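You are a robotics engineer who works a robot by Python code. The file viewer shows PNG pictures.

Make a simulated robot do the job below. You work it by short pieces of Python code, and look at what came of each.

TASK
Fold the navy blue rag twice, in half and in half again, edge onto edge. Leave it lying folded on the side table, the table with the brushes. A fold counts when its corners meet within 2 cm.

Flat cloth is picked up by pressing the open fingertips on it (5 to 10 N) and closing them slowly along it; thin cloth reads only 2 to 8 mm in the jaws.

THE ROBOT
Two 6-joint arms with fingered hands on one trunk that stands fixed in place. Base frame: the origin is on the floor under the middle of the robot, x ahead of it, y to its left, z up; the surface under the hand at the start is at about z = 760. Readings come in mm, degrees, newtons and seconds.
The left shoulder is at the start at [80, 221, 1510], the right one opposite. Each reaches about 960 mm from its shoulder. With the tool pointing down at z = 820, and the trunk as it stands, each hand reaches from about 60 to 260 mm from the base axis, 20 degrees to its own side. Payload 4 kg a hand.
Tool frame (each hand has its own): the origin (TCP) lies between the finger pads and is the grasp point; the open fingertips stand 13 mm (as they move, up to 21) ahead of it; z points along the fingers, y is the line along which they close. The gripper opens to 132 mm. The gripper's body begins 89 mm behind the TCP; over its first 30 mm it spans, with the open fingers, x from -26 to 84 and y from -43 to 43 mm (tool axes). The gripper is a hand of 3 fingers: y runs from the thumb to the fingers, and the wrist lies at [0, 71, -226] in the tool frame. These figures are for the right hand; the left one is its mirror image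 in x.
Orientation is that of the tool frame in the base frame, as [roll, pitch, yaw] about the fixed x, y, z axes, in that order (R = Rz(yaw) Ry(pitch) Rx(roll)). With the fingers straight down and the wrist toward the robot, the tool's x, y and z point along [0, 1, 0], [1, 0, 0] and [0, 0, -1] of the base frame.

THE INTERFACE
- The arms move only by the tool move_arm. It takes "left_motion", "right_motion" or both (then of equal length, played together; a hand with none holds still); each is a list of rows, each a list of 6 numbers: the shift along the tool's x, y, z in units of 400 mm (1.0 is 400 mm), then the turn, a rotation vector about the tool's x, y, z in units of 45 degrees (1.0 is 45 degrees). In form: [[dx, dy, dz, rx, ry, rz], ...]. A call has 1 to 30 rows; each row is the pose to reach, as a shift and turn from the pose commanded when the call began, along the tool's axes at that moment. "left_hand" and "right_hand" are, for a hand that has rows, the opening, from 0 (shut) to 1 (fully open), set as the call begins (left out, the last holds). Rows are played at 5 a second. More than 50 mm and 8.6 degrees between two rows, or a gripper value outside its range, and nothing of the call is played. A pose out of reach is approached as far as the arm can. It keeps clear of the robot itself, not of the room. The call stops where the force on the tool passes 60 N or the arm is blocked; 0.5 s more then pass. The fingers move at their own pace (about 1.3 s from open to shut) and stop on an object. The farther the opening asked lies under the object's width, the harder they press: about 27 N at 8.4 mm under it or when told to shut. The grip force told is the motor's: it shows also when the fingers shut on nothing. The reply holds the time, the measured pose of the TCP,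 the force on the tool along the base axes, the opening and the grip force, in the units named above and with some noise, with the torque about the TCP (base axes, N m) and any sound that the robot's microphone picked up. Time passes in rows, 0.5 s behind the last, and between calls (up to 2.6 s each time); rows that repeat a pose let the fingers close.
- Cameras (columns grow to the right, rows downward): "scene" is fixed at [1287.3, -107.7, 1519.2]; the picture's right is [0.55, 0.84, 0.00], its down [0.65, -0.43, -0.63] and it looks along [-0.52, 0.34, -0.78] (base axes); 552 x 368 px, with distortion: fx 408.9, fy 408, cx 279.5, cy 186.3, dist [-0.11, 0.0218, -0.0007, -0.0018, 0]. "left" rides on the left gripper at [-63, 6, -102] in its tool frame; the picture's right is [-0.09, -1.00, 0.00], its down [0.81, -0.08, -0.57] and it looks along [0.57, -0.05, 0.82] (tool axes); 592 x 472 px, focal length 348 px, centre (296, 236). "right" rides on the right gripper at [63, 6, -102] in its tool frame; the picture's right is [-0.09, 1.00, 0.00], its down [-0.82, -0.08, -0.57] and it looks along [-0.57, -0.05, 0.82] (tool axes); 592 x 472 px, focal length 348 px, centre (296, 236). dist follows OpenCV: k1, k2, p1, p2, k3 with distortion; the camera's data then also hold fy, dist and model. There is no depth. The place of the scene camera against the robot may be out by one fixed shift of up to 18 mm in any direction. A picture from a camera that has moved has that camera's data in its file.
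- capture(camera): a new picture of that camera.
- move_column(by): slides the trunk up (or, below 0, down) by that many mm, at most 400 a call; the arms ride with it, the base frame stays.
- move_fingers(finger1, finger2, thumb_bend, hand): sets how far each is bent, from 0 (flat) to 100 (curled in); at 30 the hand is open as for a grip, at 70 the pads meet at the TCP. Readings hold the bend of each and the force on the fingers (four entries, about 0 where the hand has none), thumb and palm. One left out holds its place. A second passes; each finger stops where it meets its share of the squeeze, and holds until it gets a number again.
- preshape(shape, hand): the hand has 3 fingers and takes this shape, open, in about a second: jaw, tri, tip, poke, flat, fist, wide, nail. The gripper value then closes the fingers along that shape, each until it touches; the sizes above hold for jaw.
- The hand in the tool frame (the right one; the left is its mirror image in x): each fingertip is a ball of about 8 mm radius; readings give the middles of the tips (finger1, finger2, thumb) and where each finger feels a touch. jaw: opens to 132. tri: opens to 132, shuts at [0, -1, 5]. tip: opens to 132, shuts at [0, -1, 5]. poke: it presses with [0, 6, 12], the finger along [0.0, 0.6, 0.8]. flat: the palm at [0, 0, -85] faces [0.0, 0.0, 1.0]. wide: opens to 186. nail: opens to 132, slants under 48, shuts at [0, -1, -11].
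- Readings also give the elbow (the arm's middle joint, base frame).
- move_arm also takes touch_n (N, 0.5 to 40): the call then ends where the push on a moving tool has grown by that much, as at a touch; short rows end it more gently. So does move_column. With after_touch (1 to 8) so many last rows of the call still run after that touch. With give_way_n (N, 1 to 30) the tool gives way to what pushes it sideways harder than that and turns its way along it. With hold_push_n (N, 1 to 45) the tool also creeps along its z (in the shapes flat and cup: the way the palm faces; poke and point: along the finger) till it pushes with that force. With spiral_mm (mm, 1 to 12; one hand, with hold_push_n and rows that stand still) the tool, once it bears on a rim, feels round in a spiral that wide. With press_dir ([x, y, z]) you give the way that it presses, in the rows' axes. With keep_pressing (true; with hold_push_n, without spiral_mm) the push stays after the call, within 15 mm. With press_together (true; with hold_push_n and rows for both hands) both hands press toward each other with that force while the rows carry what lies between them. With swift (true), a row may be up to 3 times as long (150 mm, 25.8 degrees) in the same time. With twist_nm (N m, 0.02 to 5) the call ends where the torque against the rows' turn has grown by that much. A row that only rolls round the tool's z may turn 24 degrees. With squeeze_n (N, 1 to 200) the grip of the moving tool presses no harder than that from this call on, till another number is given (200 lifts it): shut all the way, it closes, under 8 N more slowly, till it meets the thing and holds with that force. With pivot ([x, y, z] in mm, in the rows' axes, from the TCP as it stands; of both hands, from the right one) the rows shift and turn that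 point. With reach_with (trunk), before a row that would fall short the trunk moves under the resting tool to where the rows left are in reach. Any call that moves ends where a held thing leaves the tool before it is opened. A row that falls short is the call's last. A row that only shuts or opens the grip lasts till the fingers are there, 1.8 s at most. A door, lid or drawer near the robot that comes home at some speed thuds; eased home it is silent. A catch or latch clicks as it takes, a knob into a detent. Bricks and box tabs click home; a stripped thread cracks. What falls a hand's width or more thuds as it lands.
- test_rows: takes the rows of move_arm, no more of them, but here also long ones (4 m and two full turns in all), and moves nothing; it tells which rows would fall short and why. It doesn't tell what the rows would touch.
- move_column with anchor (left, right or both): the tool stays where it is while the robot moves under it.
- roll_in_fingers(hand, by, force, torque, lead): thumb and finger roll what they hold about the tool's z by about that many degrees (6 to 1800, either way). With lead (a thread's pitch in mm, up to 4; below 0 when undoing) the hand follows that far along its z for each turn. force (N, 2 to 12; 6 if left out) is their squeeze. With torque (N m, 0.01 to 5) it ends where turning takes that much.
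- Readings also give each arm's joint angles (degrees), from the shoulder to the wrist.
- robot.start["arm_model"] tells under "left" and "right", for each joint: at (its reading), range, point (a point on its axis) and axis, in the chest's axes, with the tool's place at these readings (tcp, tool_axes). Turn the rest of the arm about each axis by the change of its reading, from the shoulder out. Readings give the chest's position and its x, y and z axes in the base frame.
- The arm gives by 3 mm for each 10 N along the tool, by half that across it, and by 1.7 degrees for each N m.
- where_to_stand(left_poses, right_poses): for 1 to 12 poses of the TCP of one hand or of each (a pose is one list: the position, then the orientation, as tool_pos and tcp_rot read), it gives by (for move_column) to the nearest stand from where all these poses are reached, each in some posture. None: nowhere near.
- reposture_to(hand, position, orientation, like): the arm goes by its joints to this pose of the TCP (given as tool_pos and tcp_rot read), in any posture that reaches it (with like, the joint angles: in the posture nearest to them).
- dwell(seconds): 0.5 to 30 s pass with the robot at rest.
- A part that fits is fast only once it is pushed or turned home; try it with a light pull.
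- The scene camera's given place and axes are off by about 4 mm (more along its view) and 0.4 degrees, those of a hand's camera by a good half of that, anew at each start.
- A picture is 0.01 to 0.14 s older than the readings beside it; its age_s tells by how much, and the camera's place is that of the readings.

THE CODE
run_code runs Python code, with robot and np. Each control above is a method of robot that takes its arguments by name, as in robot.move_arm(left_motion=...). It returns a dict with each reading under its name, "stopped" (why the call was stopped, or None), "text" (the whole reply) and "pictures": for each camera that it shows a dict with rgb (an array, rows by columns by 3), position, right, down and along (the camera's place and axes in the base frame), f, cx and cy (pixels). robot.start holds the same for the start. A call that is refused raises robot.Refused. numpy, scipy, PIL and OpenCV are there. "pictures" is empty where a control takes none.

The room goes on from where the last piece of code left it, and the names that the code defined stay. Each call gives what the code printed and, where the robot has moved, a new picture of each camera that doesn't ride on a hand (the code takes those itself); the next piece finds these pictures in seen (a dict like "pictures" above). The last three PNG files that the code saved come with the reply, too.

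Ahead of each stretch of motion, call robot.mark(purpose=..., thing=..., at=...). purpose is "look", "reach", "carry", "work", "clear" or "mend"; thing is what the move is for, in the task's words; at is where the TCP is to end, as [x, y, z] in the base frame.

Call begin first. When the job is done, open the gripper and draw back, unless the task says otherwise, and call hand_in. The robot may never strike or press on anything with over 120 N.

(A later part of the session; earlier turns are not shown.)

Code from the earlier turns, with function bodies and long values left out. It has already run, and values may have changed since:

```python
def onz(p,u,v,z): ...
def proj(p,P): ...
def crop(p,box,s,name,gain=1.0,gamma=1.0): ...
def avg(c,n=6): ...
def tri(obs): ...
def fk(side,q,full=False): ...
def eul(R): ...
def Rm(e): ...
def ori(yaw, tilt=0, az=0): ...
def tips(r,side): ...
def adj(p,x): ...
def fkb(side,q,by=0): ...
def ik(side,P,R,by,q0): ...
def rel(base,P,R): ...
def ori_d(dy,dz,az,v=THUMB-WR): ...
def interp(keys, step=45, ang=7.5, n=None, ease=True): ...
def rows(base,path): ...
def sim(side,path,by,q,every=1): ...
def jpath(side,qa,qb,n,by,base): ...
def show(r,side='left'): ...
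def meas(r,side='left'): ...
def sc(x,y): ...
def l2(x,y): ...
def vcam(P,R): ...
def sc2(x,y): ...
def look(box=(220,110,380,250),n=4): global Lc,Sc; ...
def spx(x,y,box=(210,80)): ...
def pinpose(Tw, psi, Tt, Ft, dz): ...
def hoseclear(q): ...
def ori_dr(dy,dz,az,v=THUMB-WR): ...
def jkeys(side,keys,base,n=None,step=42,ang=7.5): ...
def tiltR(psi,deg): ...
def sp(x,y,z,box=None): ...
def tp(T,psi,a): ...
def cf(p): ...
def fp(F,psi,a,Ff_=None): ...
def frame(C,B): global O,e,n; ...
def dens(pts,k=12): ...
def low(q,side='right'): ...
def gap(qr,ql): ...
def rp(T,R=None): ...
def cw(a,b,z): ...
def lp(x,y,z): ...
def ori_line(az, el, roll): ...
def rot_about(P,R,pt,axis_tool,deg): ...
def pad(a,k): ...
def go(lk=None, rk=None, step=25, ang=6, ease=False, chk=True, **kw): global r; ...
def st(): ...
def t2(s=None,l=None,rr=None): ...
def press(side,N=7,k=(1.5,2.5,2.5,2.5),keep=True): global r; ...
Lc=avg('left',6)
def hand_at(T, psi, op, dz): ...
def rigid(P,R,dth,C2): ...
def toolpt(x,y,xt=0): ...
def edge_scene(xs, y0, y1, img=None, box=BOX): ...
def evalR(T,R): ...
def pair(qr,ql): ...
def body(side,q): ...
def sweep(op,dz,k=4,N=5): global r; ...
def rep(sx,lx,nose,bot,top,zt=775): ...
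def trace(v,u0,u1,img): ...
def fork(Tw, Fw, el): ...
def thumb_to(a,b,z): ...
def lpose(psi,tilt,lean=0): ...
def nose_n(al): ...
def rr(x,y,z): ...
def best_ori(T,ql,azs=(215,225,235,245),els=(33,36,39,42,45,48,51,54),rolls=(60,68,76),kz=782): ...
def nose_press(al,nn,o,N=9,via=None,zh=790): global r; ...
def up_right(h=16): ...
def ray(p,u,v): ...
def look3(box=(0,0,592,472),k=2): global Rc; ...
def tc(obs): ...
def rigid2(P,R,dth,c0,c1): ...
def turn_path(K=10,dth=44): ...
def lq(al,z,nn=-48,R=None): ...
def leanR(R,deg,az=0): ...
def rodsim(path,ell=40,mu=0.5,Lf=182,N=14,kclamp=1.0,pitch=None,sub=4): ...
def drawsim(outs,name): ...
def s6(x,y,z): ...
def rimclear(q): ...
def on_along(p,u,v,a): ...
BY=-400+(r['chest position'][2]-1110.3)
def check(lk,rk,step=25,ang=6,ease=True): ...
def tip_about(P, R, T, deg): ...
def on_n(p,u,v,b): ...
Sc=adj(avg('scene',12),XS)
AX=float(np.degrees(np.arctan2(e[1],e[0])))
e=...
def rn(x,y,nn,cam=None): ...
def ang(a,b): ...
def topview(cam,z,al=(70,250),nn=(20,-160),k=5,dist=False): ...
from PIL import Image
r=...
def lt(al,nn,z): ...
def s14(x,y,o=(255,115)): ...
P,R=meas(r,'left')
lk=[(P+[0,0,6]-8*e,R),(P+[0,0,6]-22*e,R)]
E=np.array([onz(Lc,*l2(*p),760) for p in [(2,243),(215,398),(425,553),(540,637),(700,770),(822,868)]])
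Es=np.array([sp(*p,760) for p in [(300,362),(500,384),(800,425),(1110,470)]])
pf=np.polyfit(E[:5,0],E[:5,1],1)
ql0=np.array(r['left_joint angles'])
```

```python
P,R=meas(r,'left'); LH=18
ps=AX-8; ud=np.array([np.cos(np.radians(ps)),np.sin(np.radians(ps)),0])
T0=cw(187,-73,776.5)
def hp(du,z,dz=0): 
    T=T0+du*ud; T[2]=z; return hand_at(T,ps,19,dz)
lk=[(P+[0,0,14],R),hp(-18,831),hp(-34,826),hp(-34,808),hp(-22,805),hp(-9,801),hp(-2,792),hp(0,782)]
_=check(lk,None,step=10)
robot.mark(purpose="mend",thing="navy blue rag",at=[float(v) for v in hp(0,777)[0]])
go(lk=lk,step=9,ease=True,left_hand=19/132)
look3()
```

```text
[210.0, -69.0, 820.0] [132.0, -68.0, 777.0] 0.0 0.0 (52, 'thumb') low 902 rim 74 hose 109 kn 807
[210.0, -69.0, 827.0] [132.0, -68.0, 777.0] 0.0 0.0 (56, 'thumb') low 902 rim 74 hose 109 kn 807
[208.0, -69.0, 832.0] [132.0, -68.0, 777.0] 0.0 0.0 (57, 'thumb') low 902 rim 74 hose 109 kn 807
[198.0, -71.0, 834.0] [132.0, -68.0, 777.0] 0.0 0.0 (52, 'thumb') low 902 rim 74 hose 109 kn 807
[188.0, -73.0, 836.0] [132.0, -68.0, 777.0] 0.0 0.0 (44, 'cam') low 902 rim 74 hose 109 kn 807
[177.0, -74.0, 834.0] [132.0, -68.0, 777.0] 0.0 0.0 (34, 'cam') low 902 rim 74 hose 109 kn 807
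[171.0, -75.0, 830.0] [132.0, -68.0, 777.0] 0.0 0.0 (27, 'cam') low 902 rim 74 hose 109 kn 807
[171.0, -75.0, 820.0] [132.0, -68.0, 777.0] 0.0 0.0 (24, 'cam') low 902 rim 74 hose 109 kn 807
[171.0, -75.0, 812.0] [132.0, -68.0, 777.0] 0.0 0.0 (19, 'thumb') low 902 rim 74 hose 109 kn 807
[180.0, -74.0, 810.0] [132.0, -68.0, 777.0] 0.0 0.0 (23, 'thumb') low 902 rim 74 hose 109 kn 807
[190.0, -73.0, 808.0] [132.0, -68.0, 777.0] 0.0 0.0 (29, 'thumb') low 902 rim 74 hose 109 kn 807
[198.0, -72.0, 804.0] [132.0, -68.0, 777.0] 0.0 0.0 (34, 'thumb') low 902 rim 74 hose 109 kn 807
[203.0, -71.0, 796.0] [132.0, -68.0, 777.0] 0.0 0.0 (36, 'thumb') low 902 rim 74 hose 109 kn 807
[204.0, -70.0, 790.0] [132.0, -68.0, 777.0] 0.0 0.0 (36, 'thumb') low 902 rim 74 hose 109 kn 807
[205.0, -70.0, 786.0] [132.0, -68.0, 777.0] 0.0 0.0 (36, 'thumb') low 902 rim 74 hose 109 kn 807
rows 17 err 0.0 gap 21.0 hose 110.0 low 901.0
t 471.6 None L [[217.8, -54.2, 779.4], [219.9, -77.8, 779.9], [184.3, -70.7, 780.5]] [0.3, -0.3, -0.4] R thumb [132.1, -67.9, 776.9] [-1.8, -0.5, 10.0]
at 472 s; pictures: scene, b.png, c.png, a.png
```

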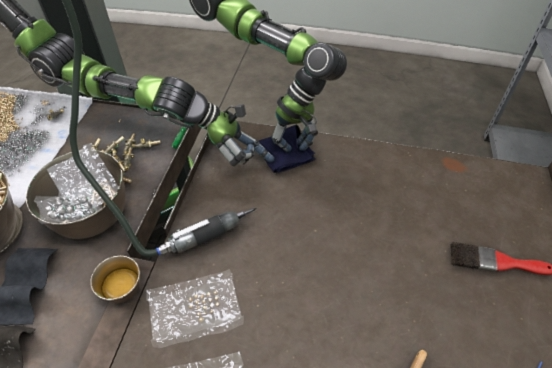

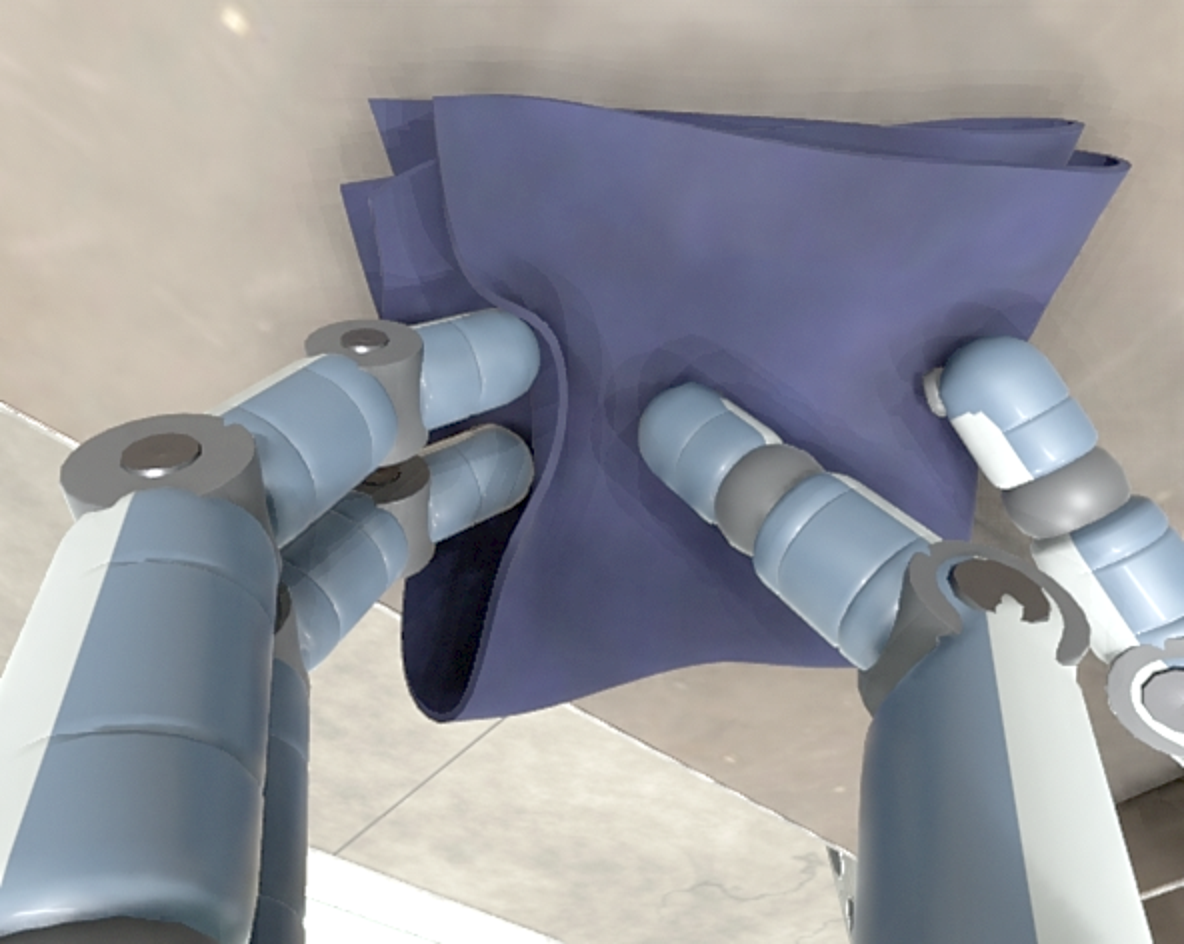

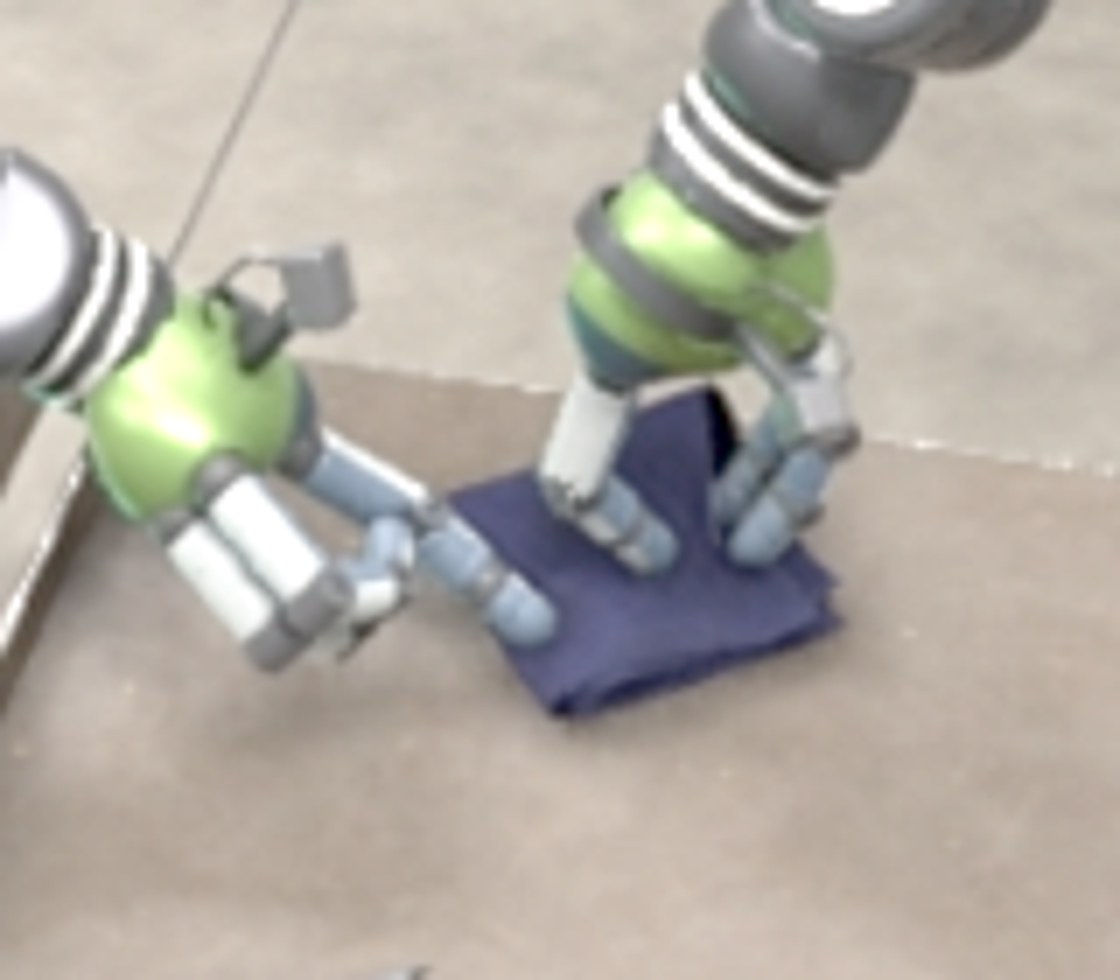

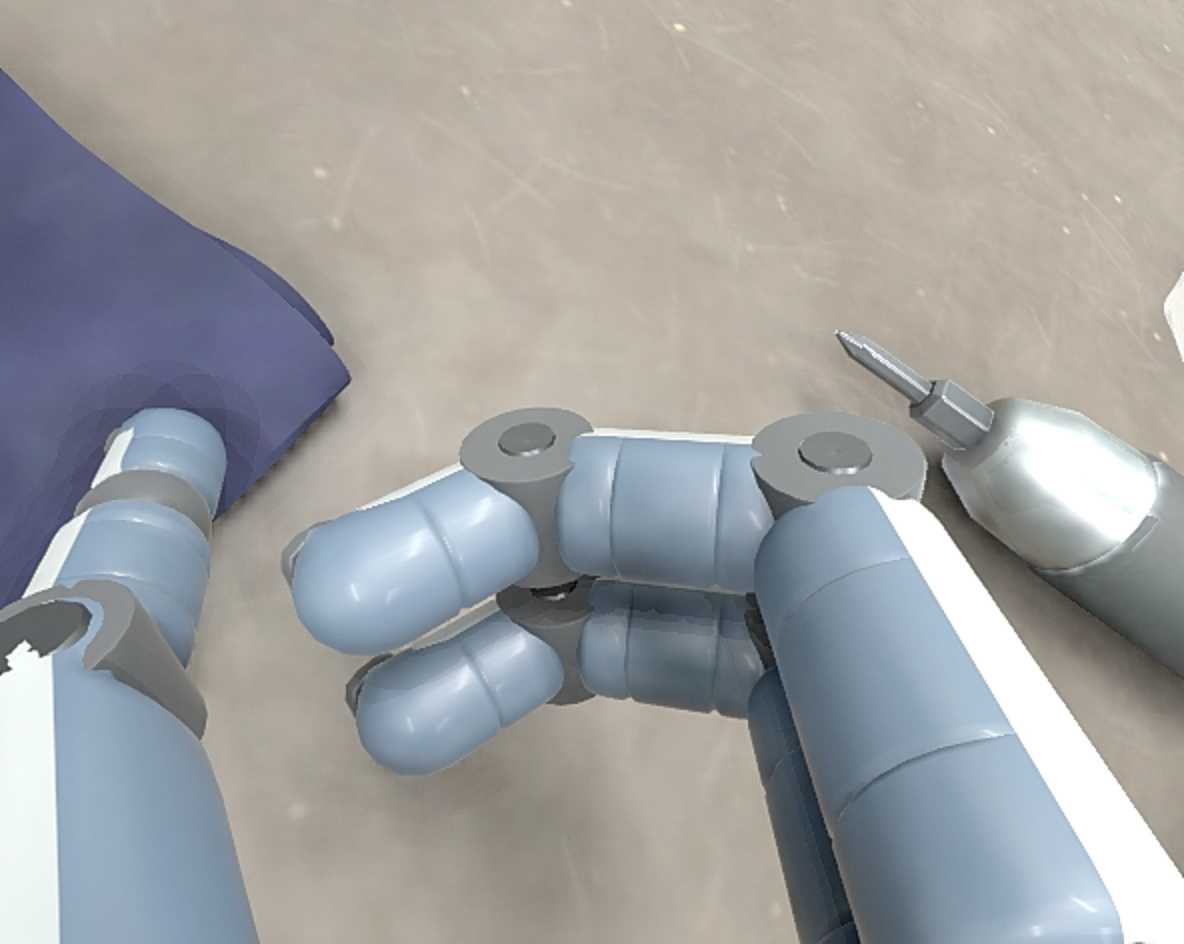

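```python
P,R=meas(r,'left'); LH=11.5
def hf(al,z,op=6,nn=None):
    # pose by the middle of the two fingertips, on the line of the stroke
    F=T0+(al-187)/ (ud@e)*ud; F[2]=z
    return hand_at(F-(op+17)*ud,ps,op,0)
lk=[(P+[0,0,26],R),(P+[0,0,56]-2*e,R),hf(203,832),hf(186,814),hf(174,801)]
_=check(lk,None,step=12)
```

```text
[202.0, -69.0, 788.0] [132.0, -68.0, 777.0] 0.0 0.0 (40, 'thumb') low 902 rim 74 hose 109 kn 807
[202.0, -69.0, 796.0] [132.0, -68.0, 777.0] 0.0 0.0 (41, 'thumb') low 902 rim 74 hose 109 kn 807
[202.0, -69.0, 807.0] [132.0, -68.0, 777.0] 0.0 0.0 (45, 'thumb') low 902 rim 74 hose 109 kn 807
[202.0, -69.0, 819.0] [132.0, -68.0, 777.0] 0.0 0.0 (50, 'thumb') low 902 rim 74 hose 109 kn 807
[202.0, -69.0, 833.0] [132.0, -68.0, 777.0] 0.0 0.0 (58, 'cam') low 902 rim 74 hose 109 kn 807
[201.0, -69.0, 840.0] [132.0, -68.0, 777.0] 0.0 0.0 (59, 'cam') low 902 rim 74 hose 109 kn 807
[192.0, -72.0, 837.0] [132.0, -68.0, 777.0] 0.0 0.0 (48, 'cam') low 902 rim 74 hose 109 kn 807
[185.0, -74.0, 830.0] [132.0, -68.0, 777.0] 0.0 0.0 (38, 'cam') low 902 rim 74 hose 109 kn 807
[178.0, -74.0, 822.0] [132.0, -68.0, 777.0] 0.0 0.0 (30, 'cam') low 902 rim 74 hose 109 kn 807
[170.0, -75.0, 814.0] [132.0, -68.0, 777.0] 0.0 0.0 (21, 'cam') low 902 rim 74 hose 109 kn 807
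[165.0, -76.0, 808.0] [132.0, -68.0, 777.0] 0.0 0.0 (15, 'cam') low 902 rim 74 hose 109 kn 807
[162.0, -76.0, 806.0] [132.0, -68.0, 777.0] 0.0 0.0 (12, 'cam') low 902 rim 74 hose 109 kn 807
at 472 s; pictures: none, as the robot has not moved
```

```python
robot.mark(purpose="mend",thing="navy blue rag",at=[float(v) for v in hf(175,801)[0]])
go(lk=lk[:2],step=16,ease=True)
go(lk=[hf(203,832),hf(187,814),hf(175,801)],step=11,ease=True,left_hand=6/132)
look3()
```

```text
rows 6 err 0.0 gap 41.0 hose 110.0 low 901.0
t 473.2 None L [[217.2, -56.0, 837.7], [219.3, -79.7, 838.2], [183.7, -72.5, 838.8]] [0.0, 0.4, -0.7] R thumb [132.2, -67.7, 776.9] [-1.4, 0.8, 9.0]
rows 8 err 0.0 gap 14.0 hose 110.0 low 901.0
t 475.2 None L [[171.4, -64.3, 801.4], [174.6, -86.9, 801.6], [149.6, -78.5, 800.6]] [0.7, 0.5, 0.1] R thumb [132.2, -67.7, 776.9] [-1.6, -0.4, 10.4]
at 475 s; pictures: scene, b.png, c.png, a.png
```

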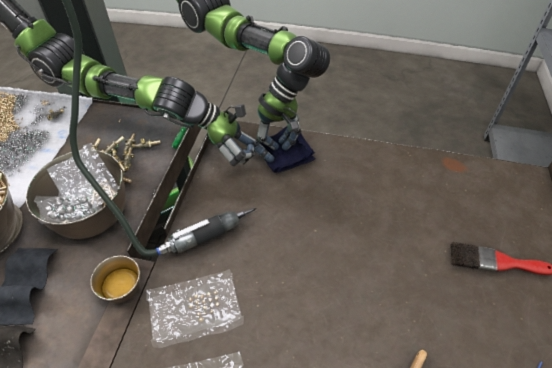

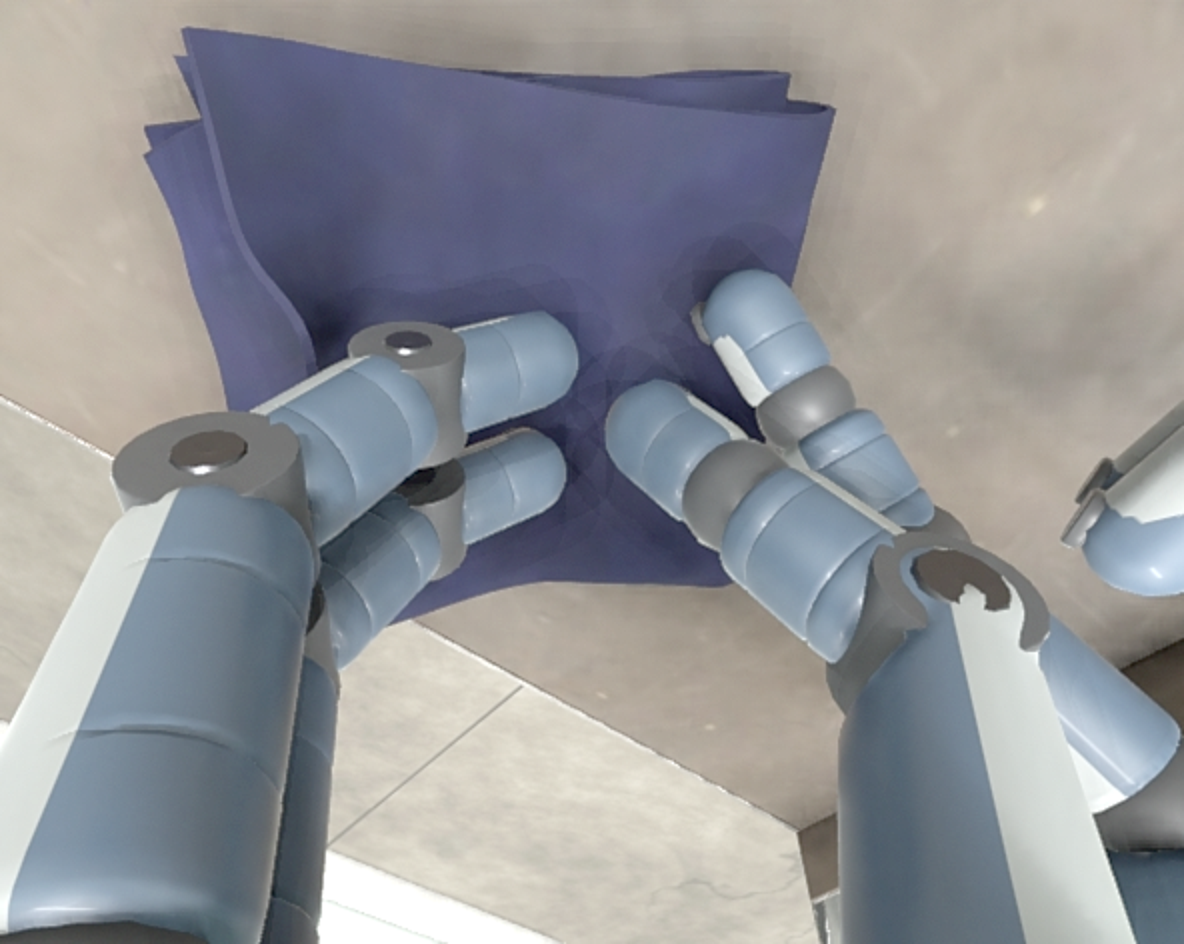

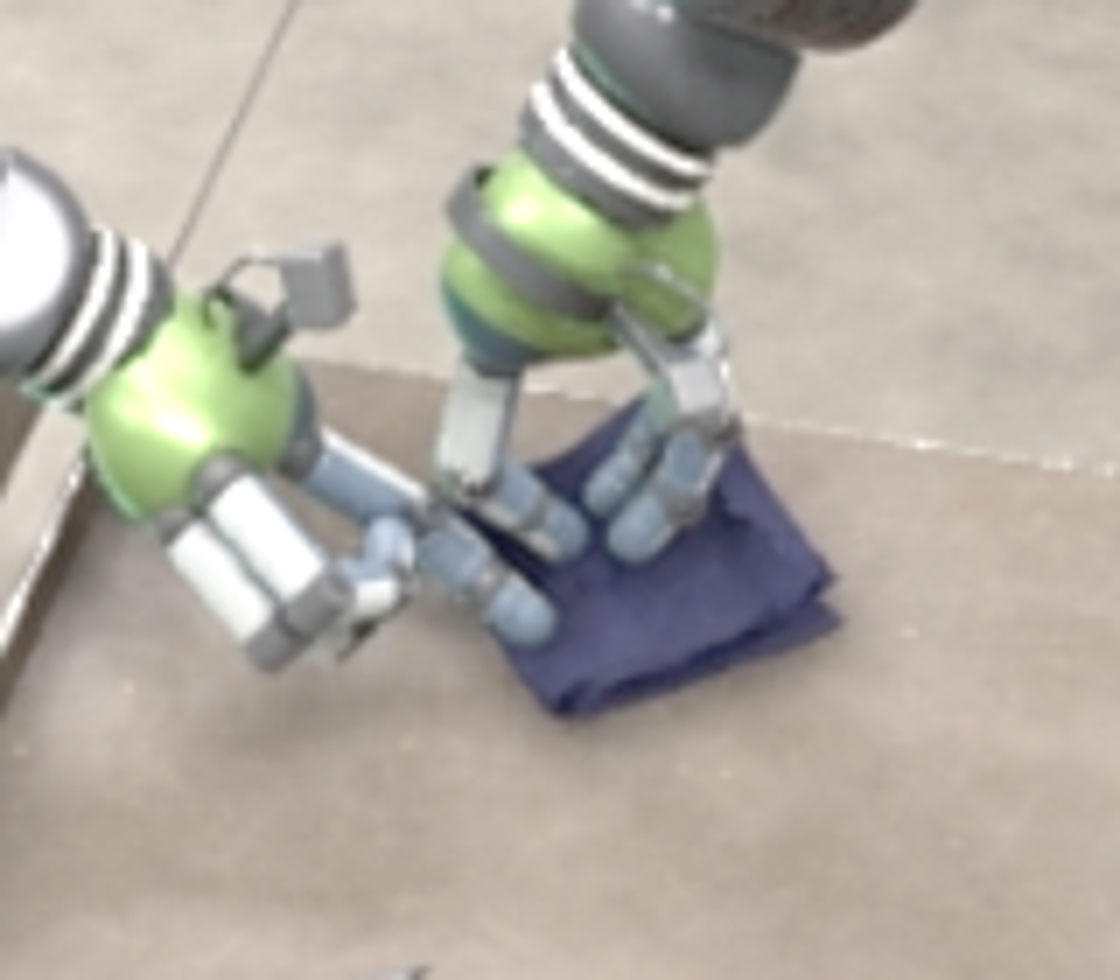

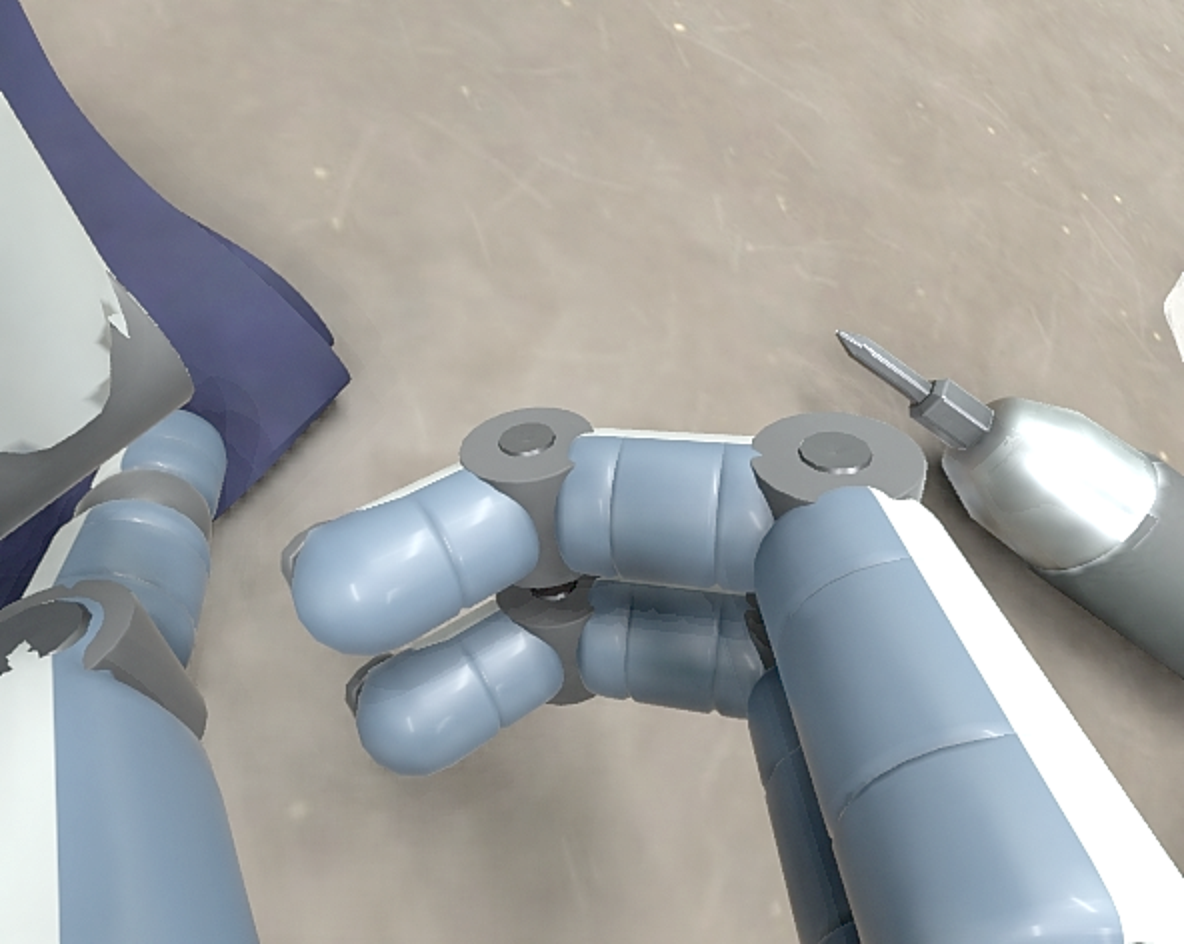

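```python
crop(Sc,(255,115,330,185),14,'c.png',1.7,0.55)
crop(Lc,(50,0,300,330),3,'b.png',1.8,0.55)
print('C',t2(l=(187,28),s=(803,590)),'B',t2(l=(175,57),s=(843,620)),'A',t2(l=(145,127),s=(838,578)))
print('cup',[(z,lp(312,355,z).tolist(),lp(245,250,z).tolist()) for z in (792,800,808)])
```

```text
C ([212.9, -14.1, 799.4], 0.6) B ([234.6, -18.7, 768.0], 0.1) A ([237.5, -28.2, 779.4], 0.2)
cup [(792, [213.5, -65.6, 792.0], [219.7, -46.0, 792.0]), (800, [209.5, -62.0, 800.0], [215.3, -43.7, 800.0]), (808, [205.4, -58.3, 808.0], [210.8, -41.4, 808.0])]
at 475 s; pictures: c.png, b.png
```

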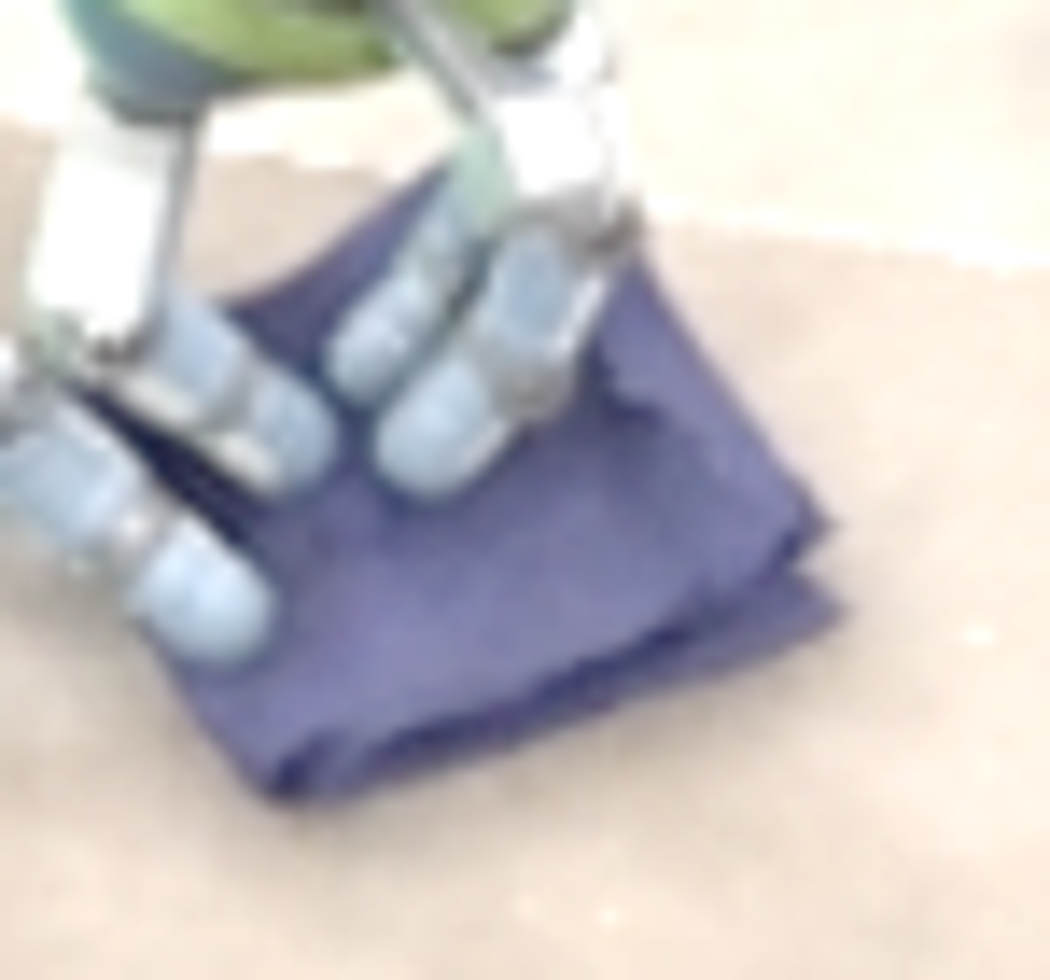

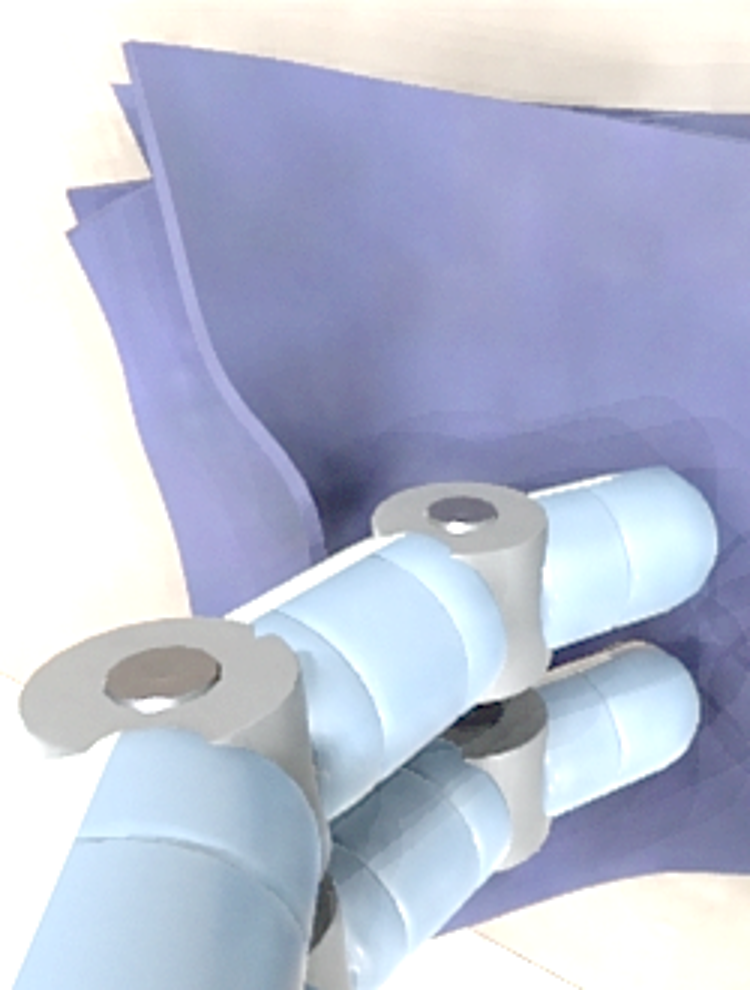

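```python
lk=[hf(179,795),hf(192,794),hf(207,792)]
robot.mark(purpose="mend",thing="navy blue rag",at=[float(v) for v in lk[-1][0]])
go(lk=lk,step=6,ease=True)
look3()
```

```text
rows 9 err 0.0 gap 13.0 hose 110.0 low 901.0
t 477.3 None L [[204.0, -57.2, 790.2], [207.4, -79.8, 790.3], [182.4, -71.5, 789.2]] [-1.0, -1.2, 0.9] R thumb [132.0, -67.9, 776.8] [-1.2, -0.6, 10.4]
at 477 s; pictures: scene, b.png, c.png, a.png
```

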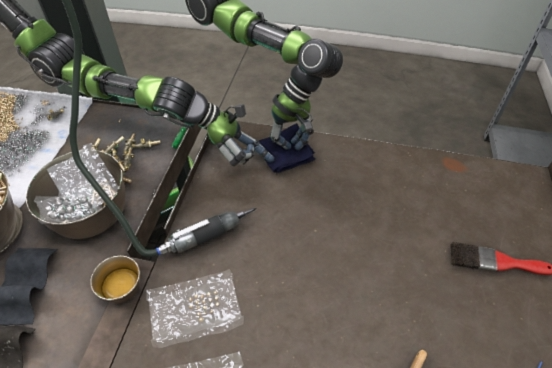

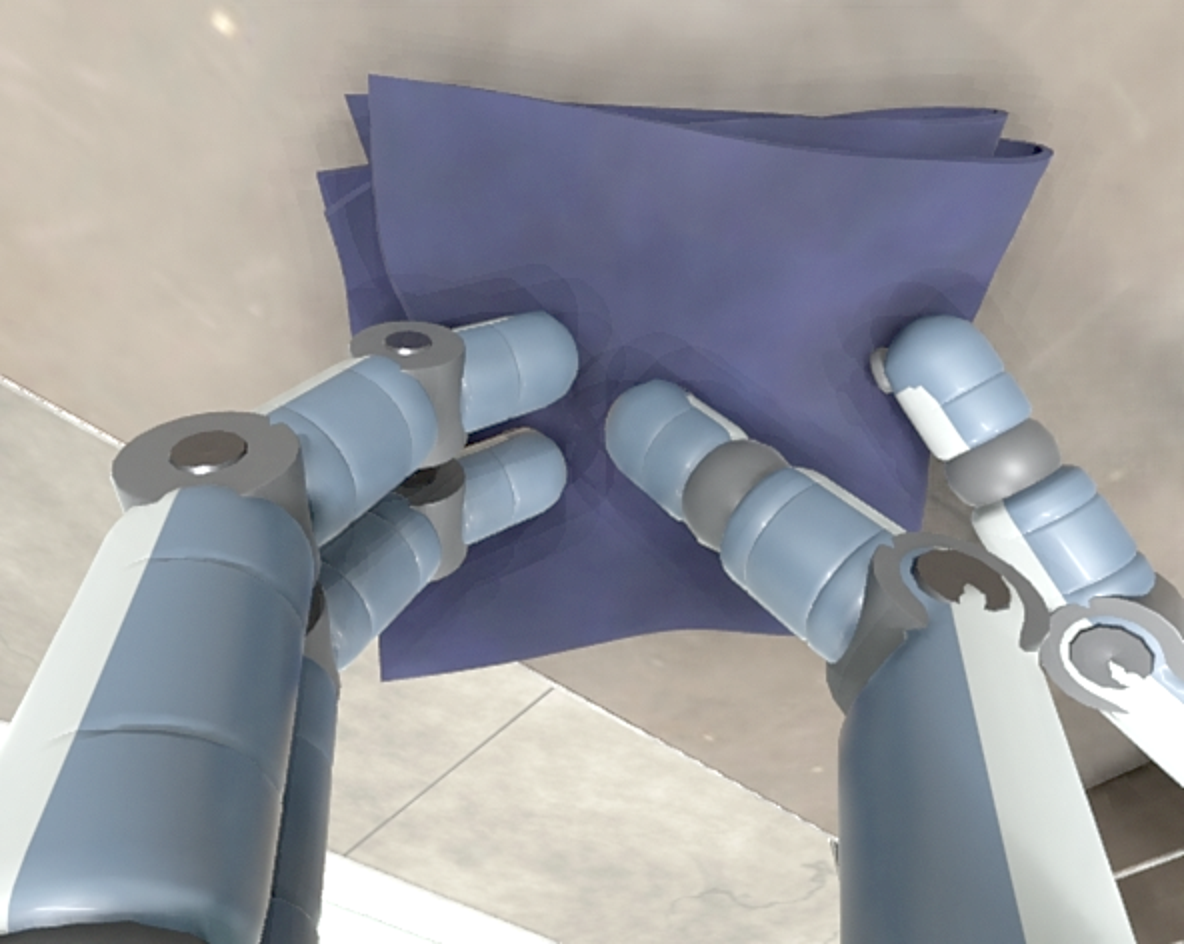

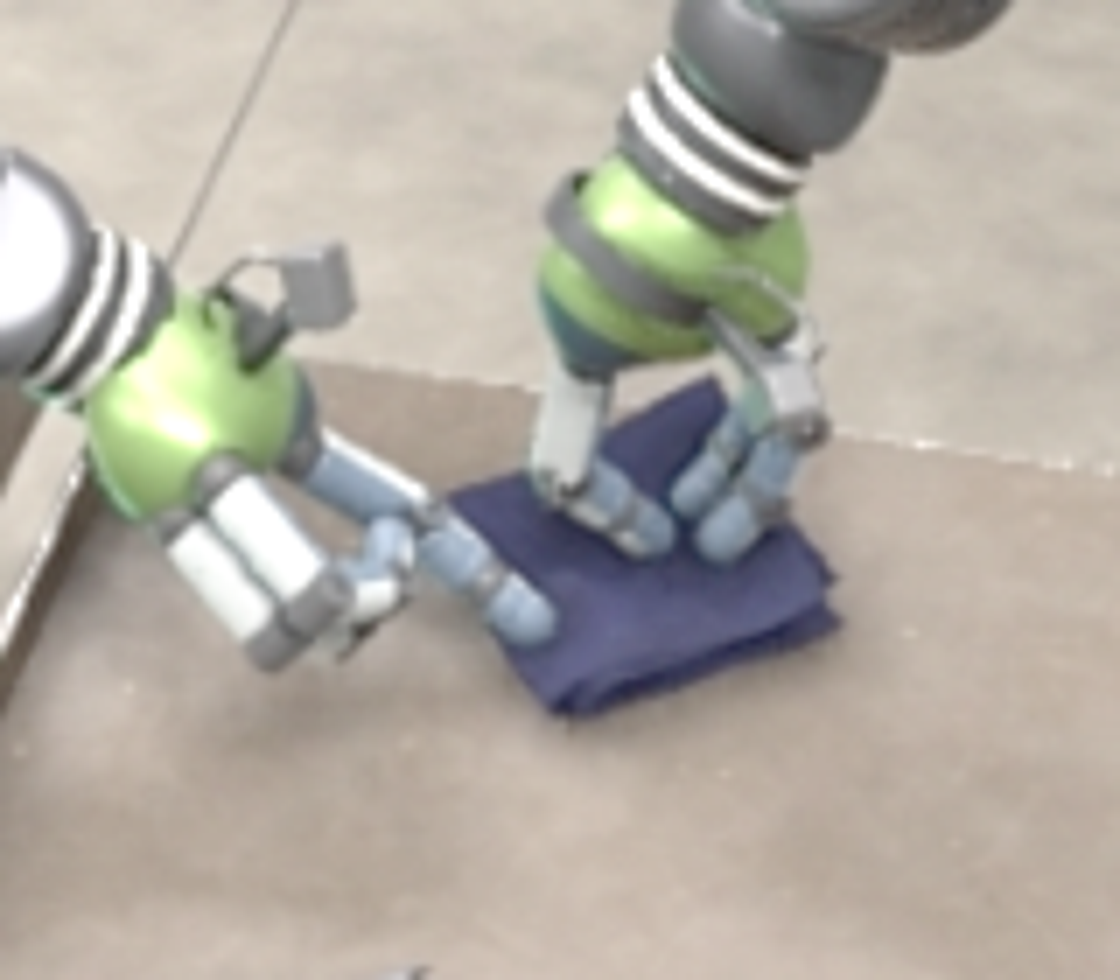

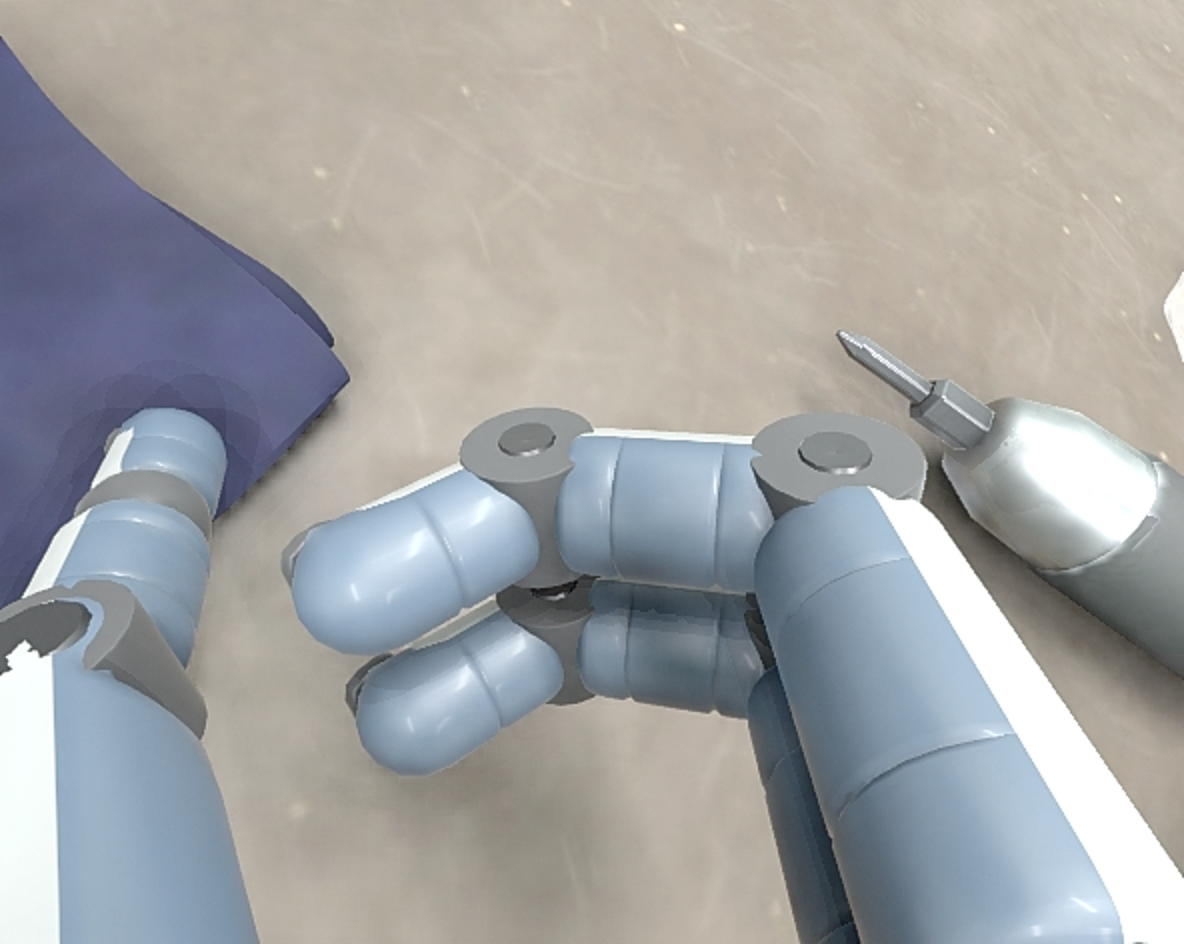

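```python
LH=16.5
lk=[hf(215,789,16),hf(222,782,16)]
robot.mark(purpose="mend",thing="navy blue rag",at=[float(v) for v in hf(222,777,16)[0]])
go(lk=lk,step=5,ease=True,left_hand=16/132)
press('left',5,k=(1.5,3,3.5,3.5),keep=True)
look3()
```

```text
rows 5 err 0.0 gap 31.0 hose 110.0 low 901.0
t 478.5 None L [[221.1, -58.2, 783.3], [223.4, -81.7, 783.1], [190.2, -74.8, 783.1]] [0.2, 0.2, -0.1] R thumb [132.1, -67.8, 776.9] [-2.0, -0.1, 9.5]
t 479.7 None L [[221.9, -57.1, 778.3], [224.2, -80.6, 778.0], [191.1, -73.6, 778.1]] [-0.9, -1.3, 6.2] R thumb [132.1, -67.9, 777.0] [-1.2, 0.5, 9.3]
at 480 s; pictures: scene, b.png, c.png, a.png
```

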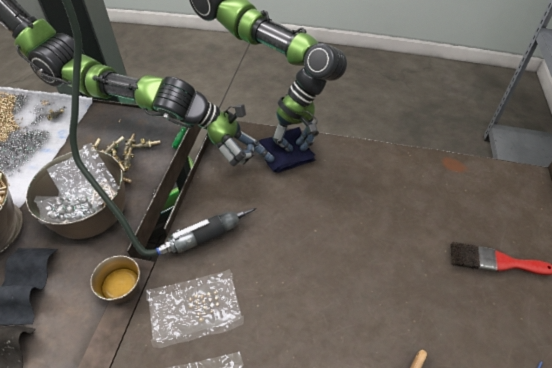

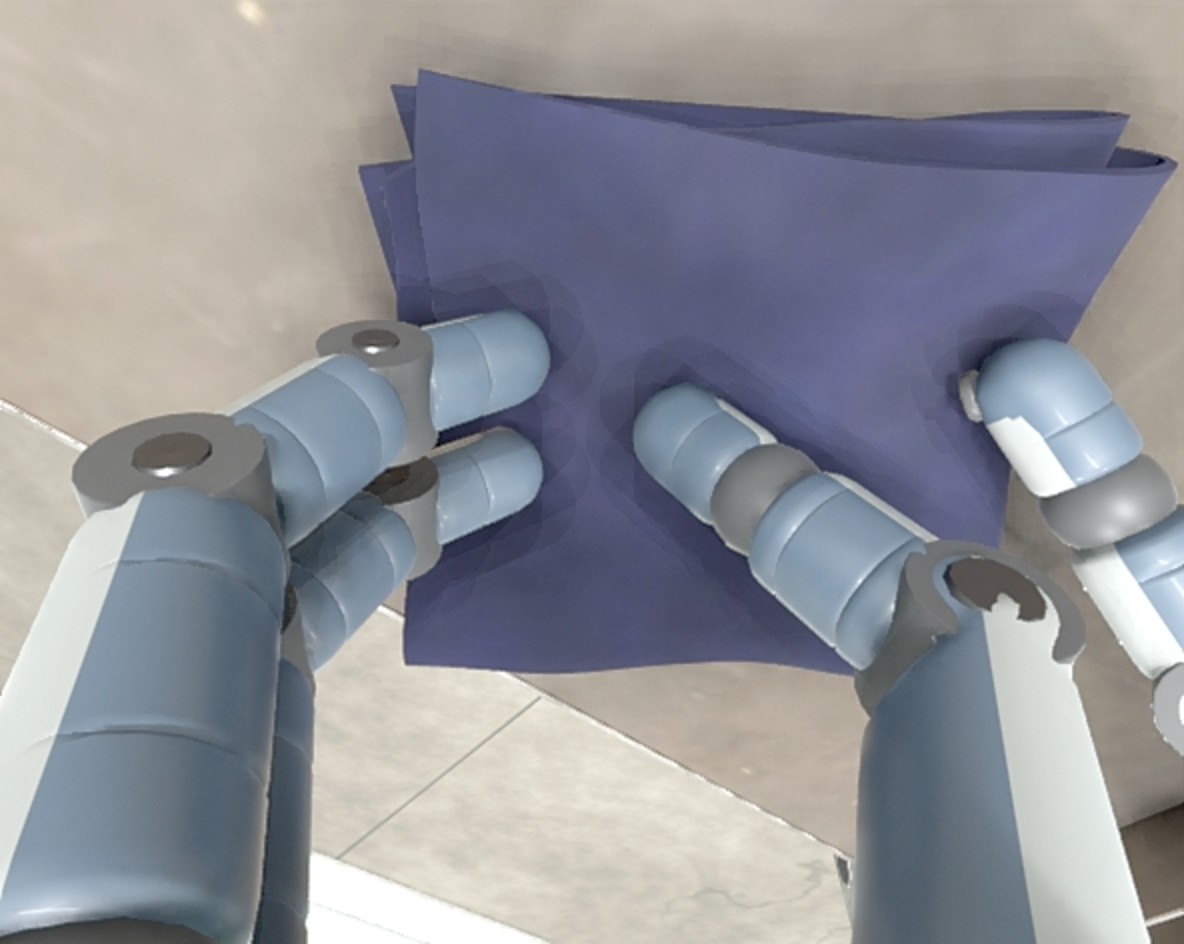

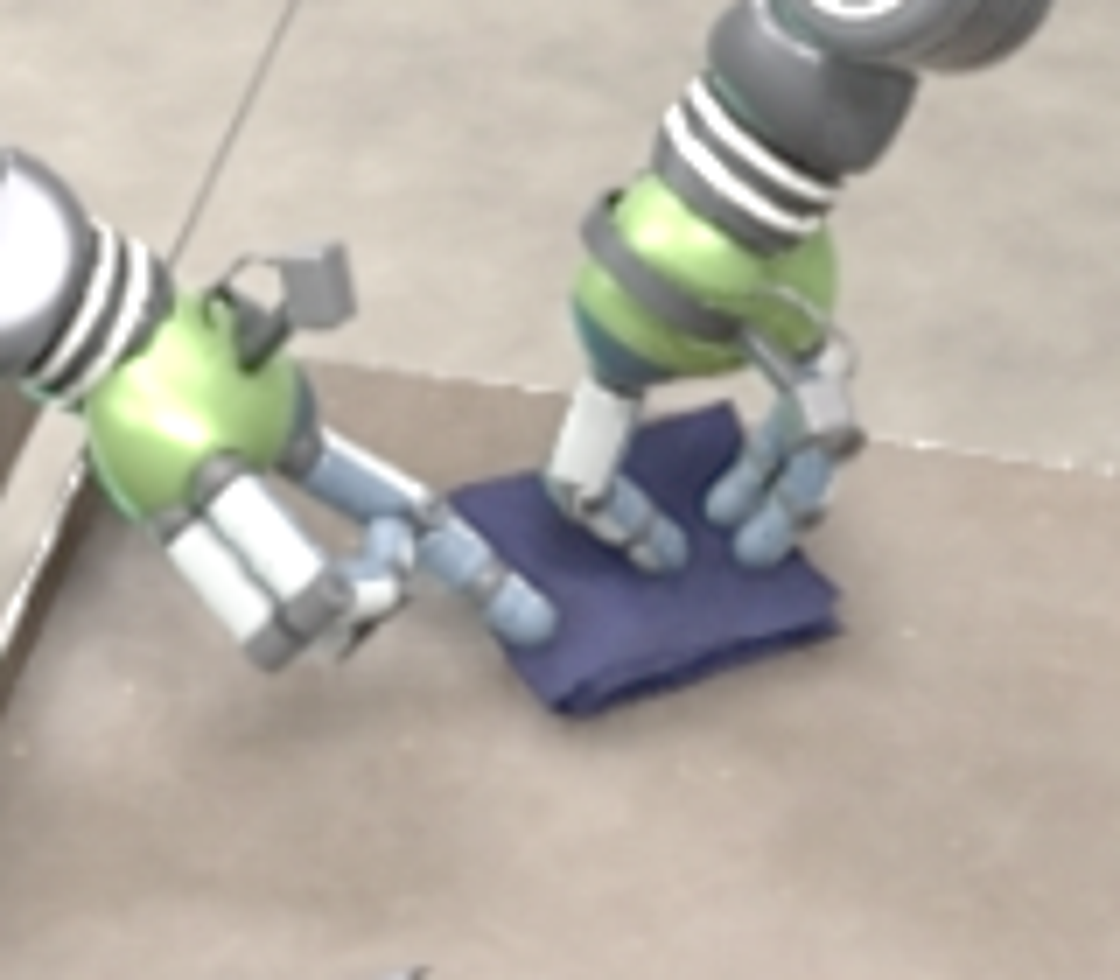

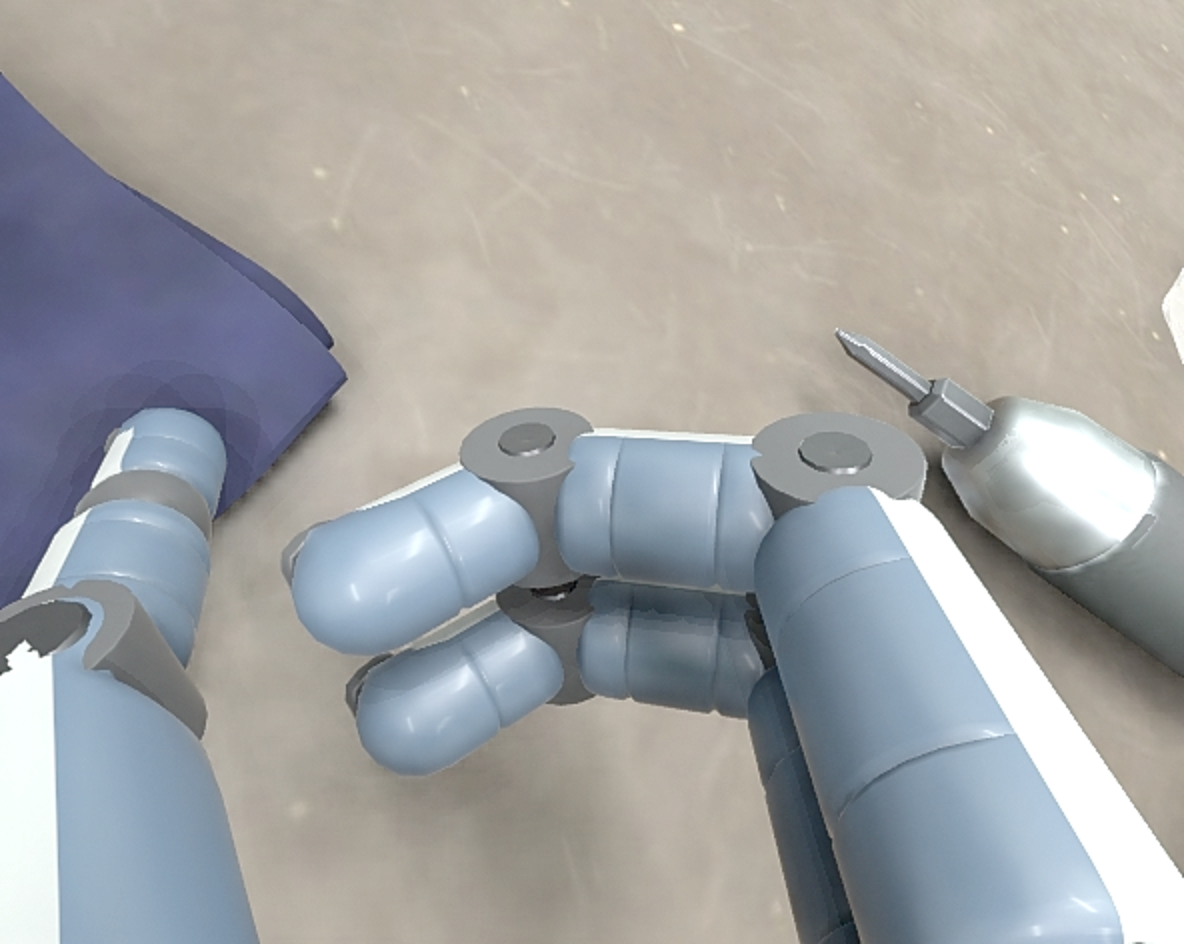

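```python
print('B',t2(l=(391,86),s=(845,630)),'C',t2(l=(419,69),s=(835,622)),'A',t2(l=(359,167),s=(840,592)))
print('D',[lp(382,188,z).tolist() for z in (772,778)])
print('NR',t2(l=(406,664),s=(728,400)))
print('edge',lp(437,320,772),lp(408,580,780))
print('outer nose',t2(l=(1177,162),rr=(347,378)),'inner',t2(l=(1131,116),rr=(333,345)))
print('hem',[(z,lp(850,674,z).tolist(),lp(740,661,z).tolist(),lp(560,673,z).tolist()) for z in (776,784)])
Image.fromarray(topview(Lc,774,al=(90,270))).save('b.png'); Image.fromarray(topview(Sc,774,al=(90,270),dist=True)).save('c.png')
```

```text
B ([237.4, -19.6, 760.6], 0.6) C ([230.0, -16.7, 771.4], 0.4) A ([241.8, -29.9, 769.0], 1.1)
D [[239.0, -32.2, 772.0], [237.0, -30.9, 778.0]]
NR ([243.7, -113.1, 796.2], 1.5)
edge [234. -54. 772.] [ 247.6 -107.7  780. ]
outer nose ([120.8, -33.2, 772.2], 0.9) inner ([128.4, -27.4, 769.9], 1.0)
hem [(776, [150.2, -142.5, 776.0], [176.1, -137.9, 776.0], [218.5, -142.1, 776.0]), (784, [153.9, -132.7, 784.0], [178.0, -128.4, 784.0], [217.2, -132.3, 784.0])]
at 480 s; pictures: b.png, c.png
```

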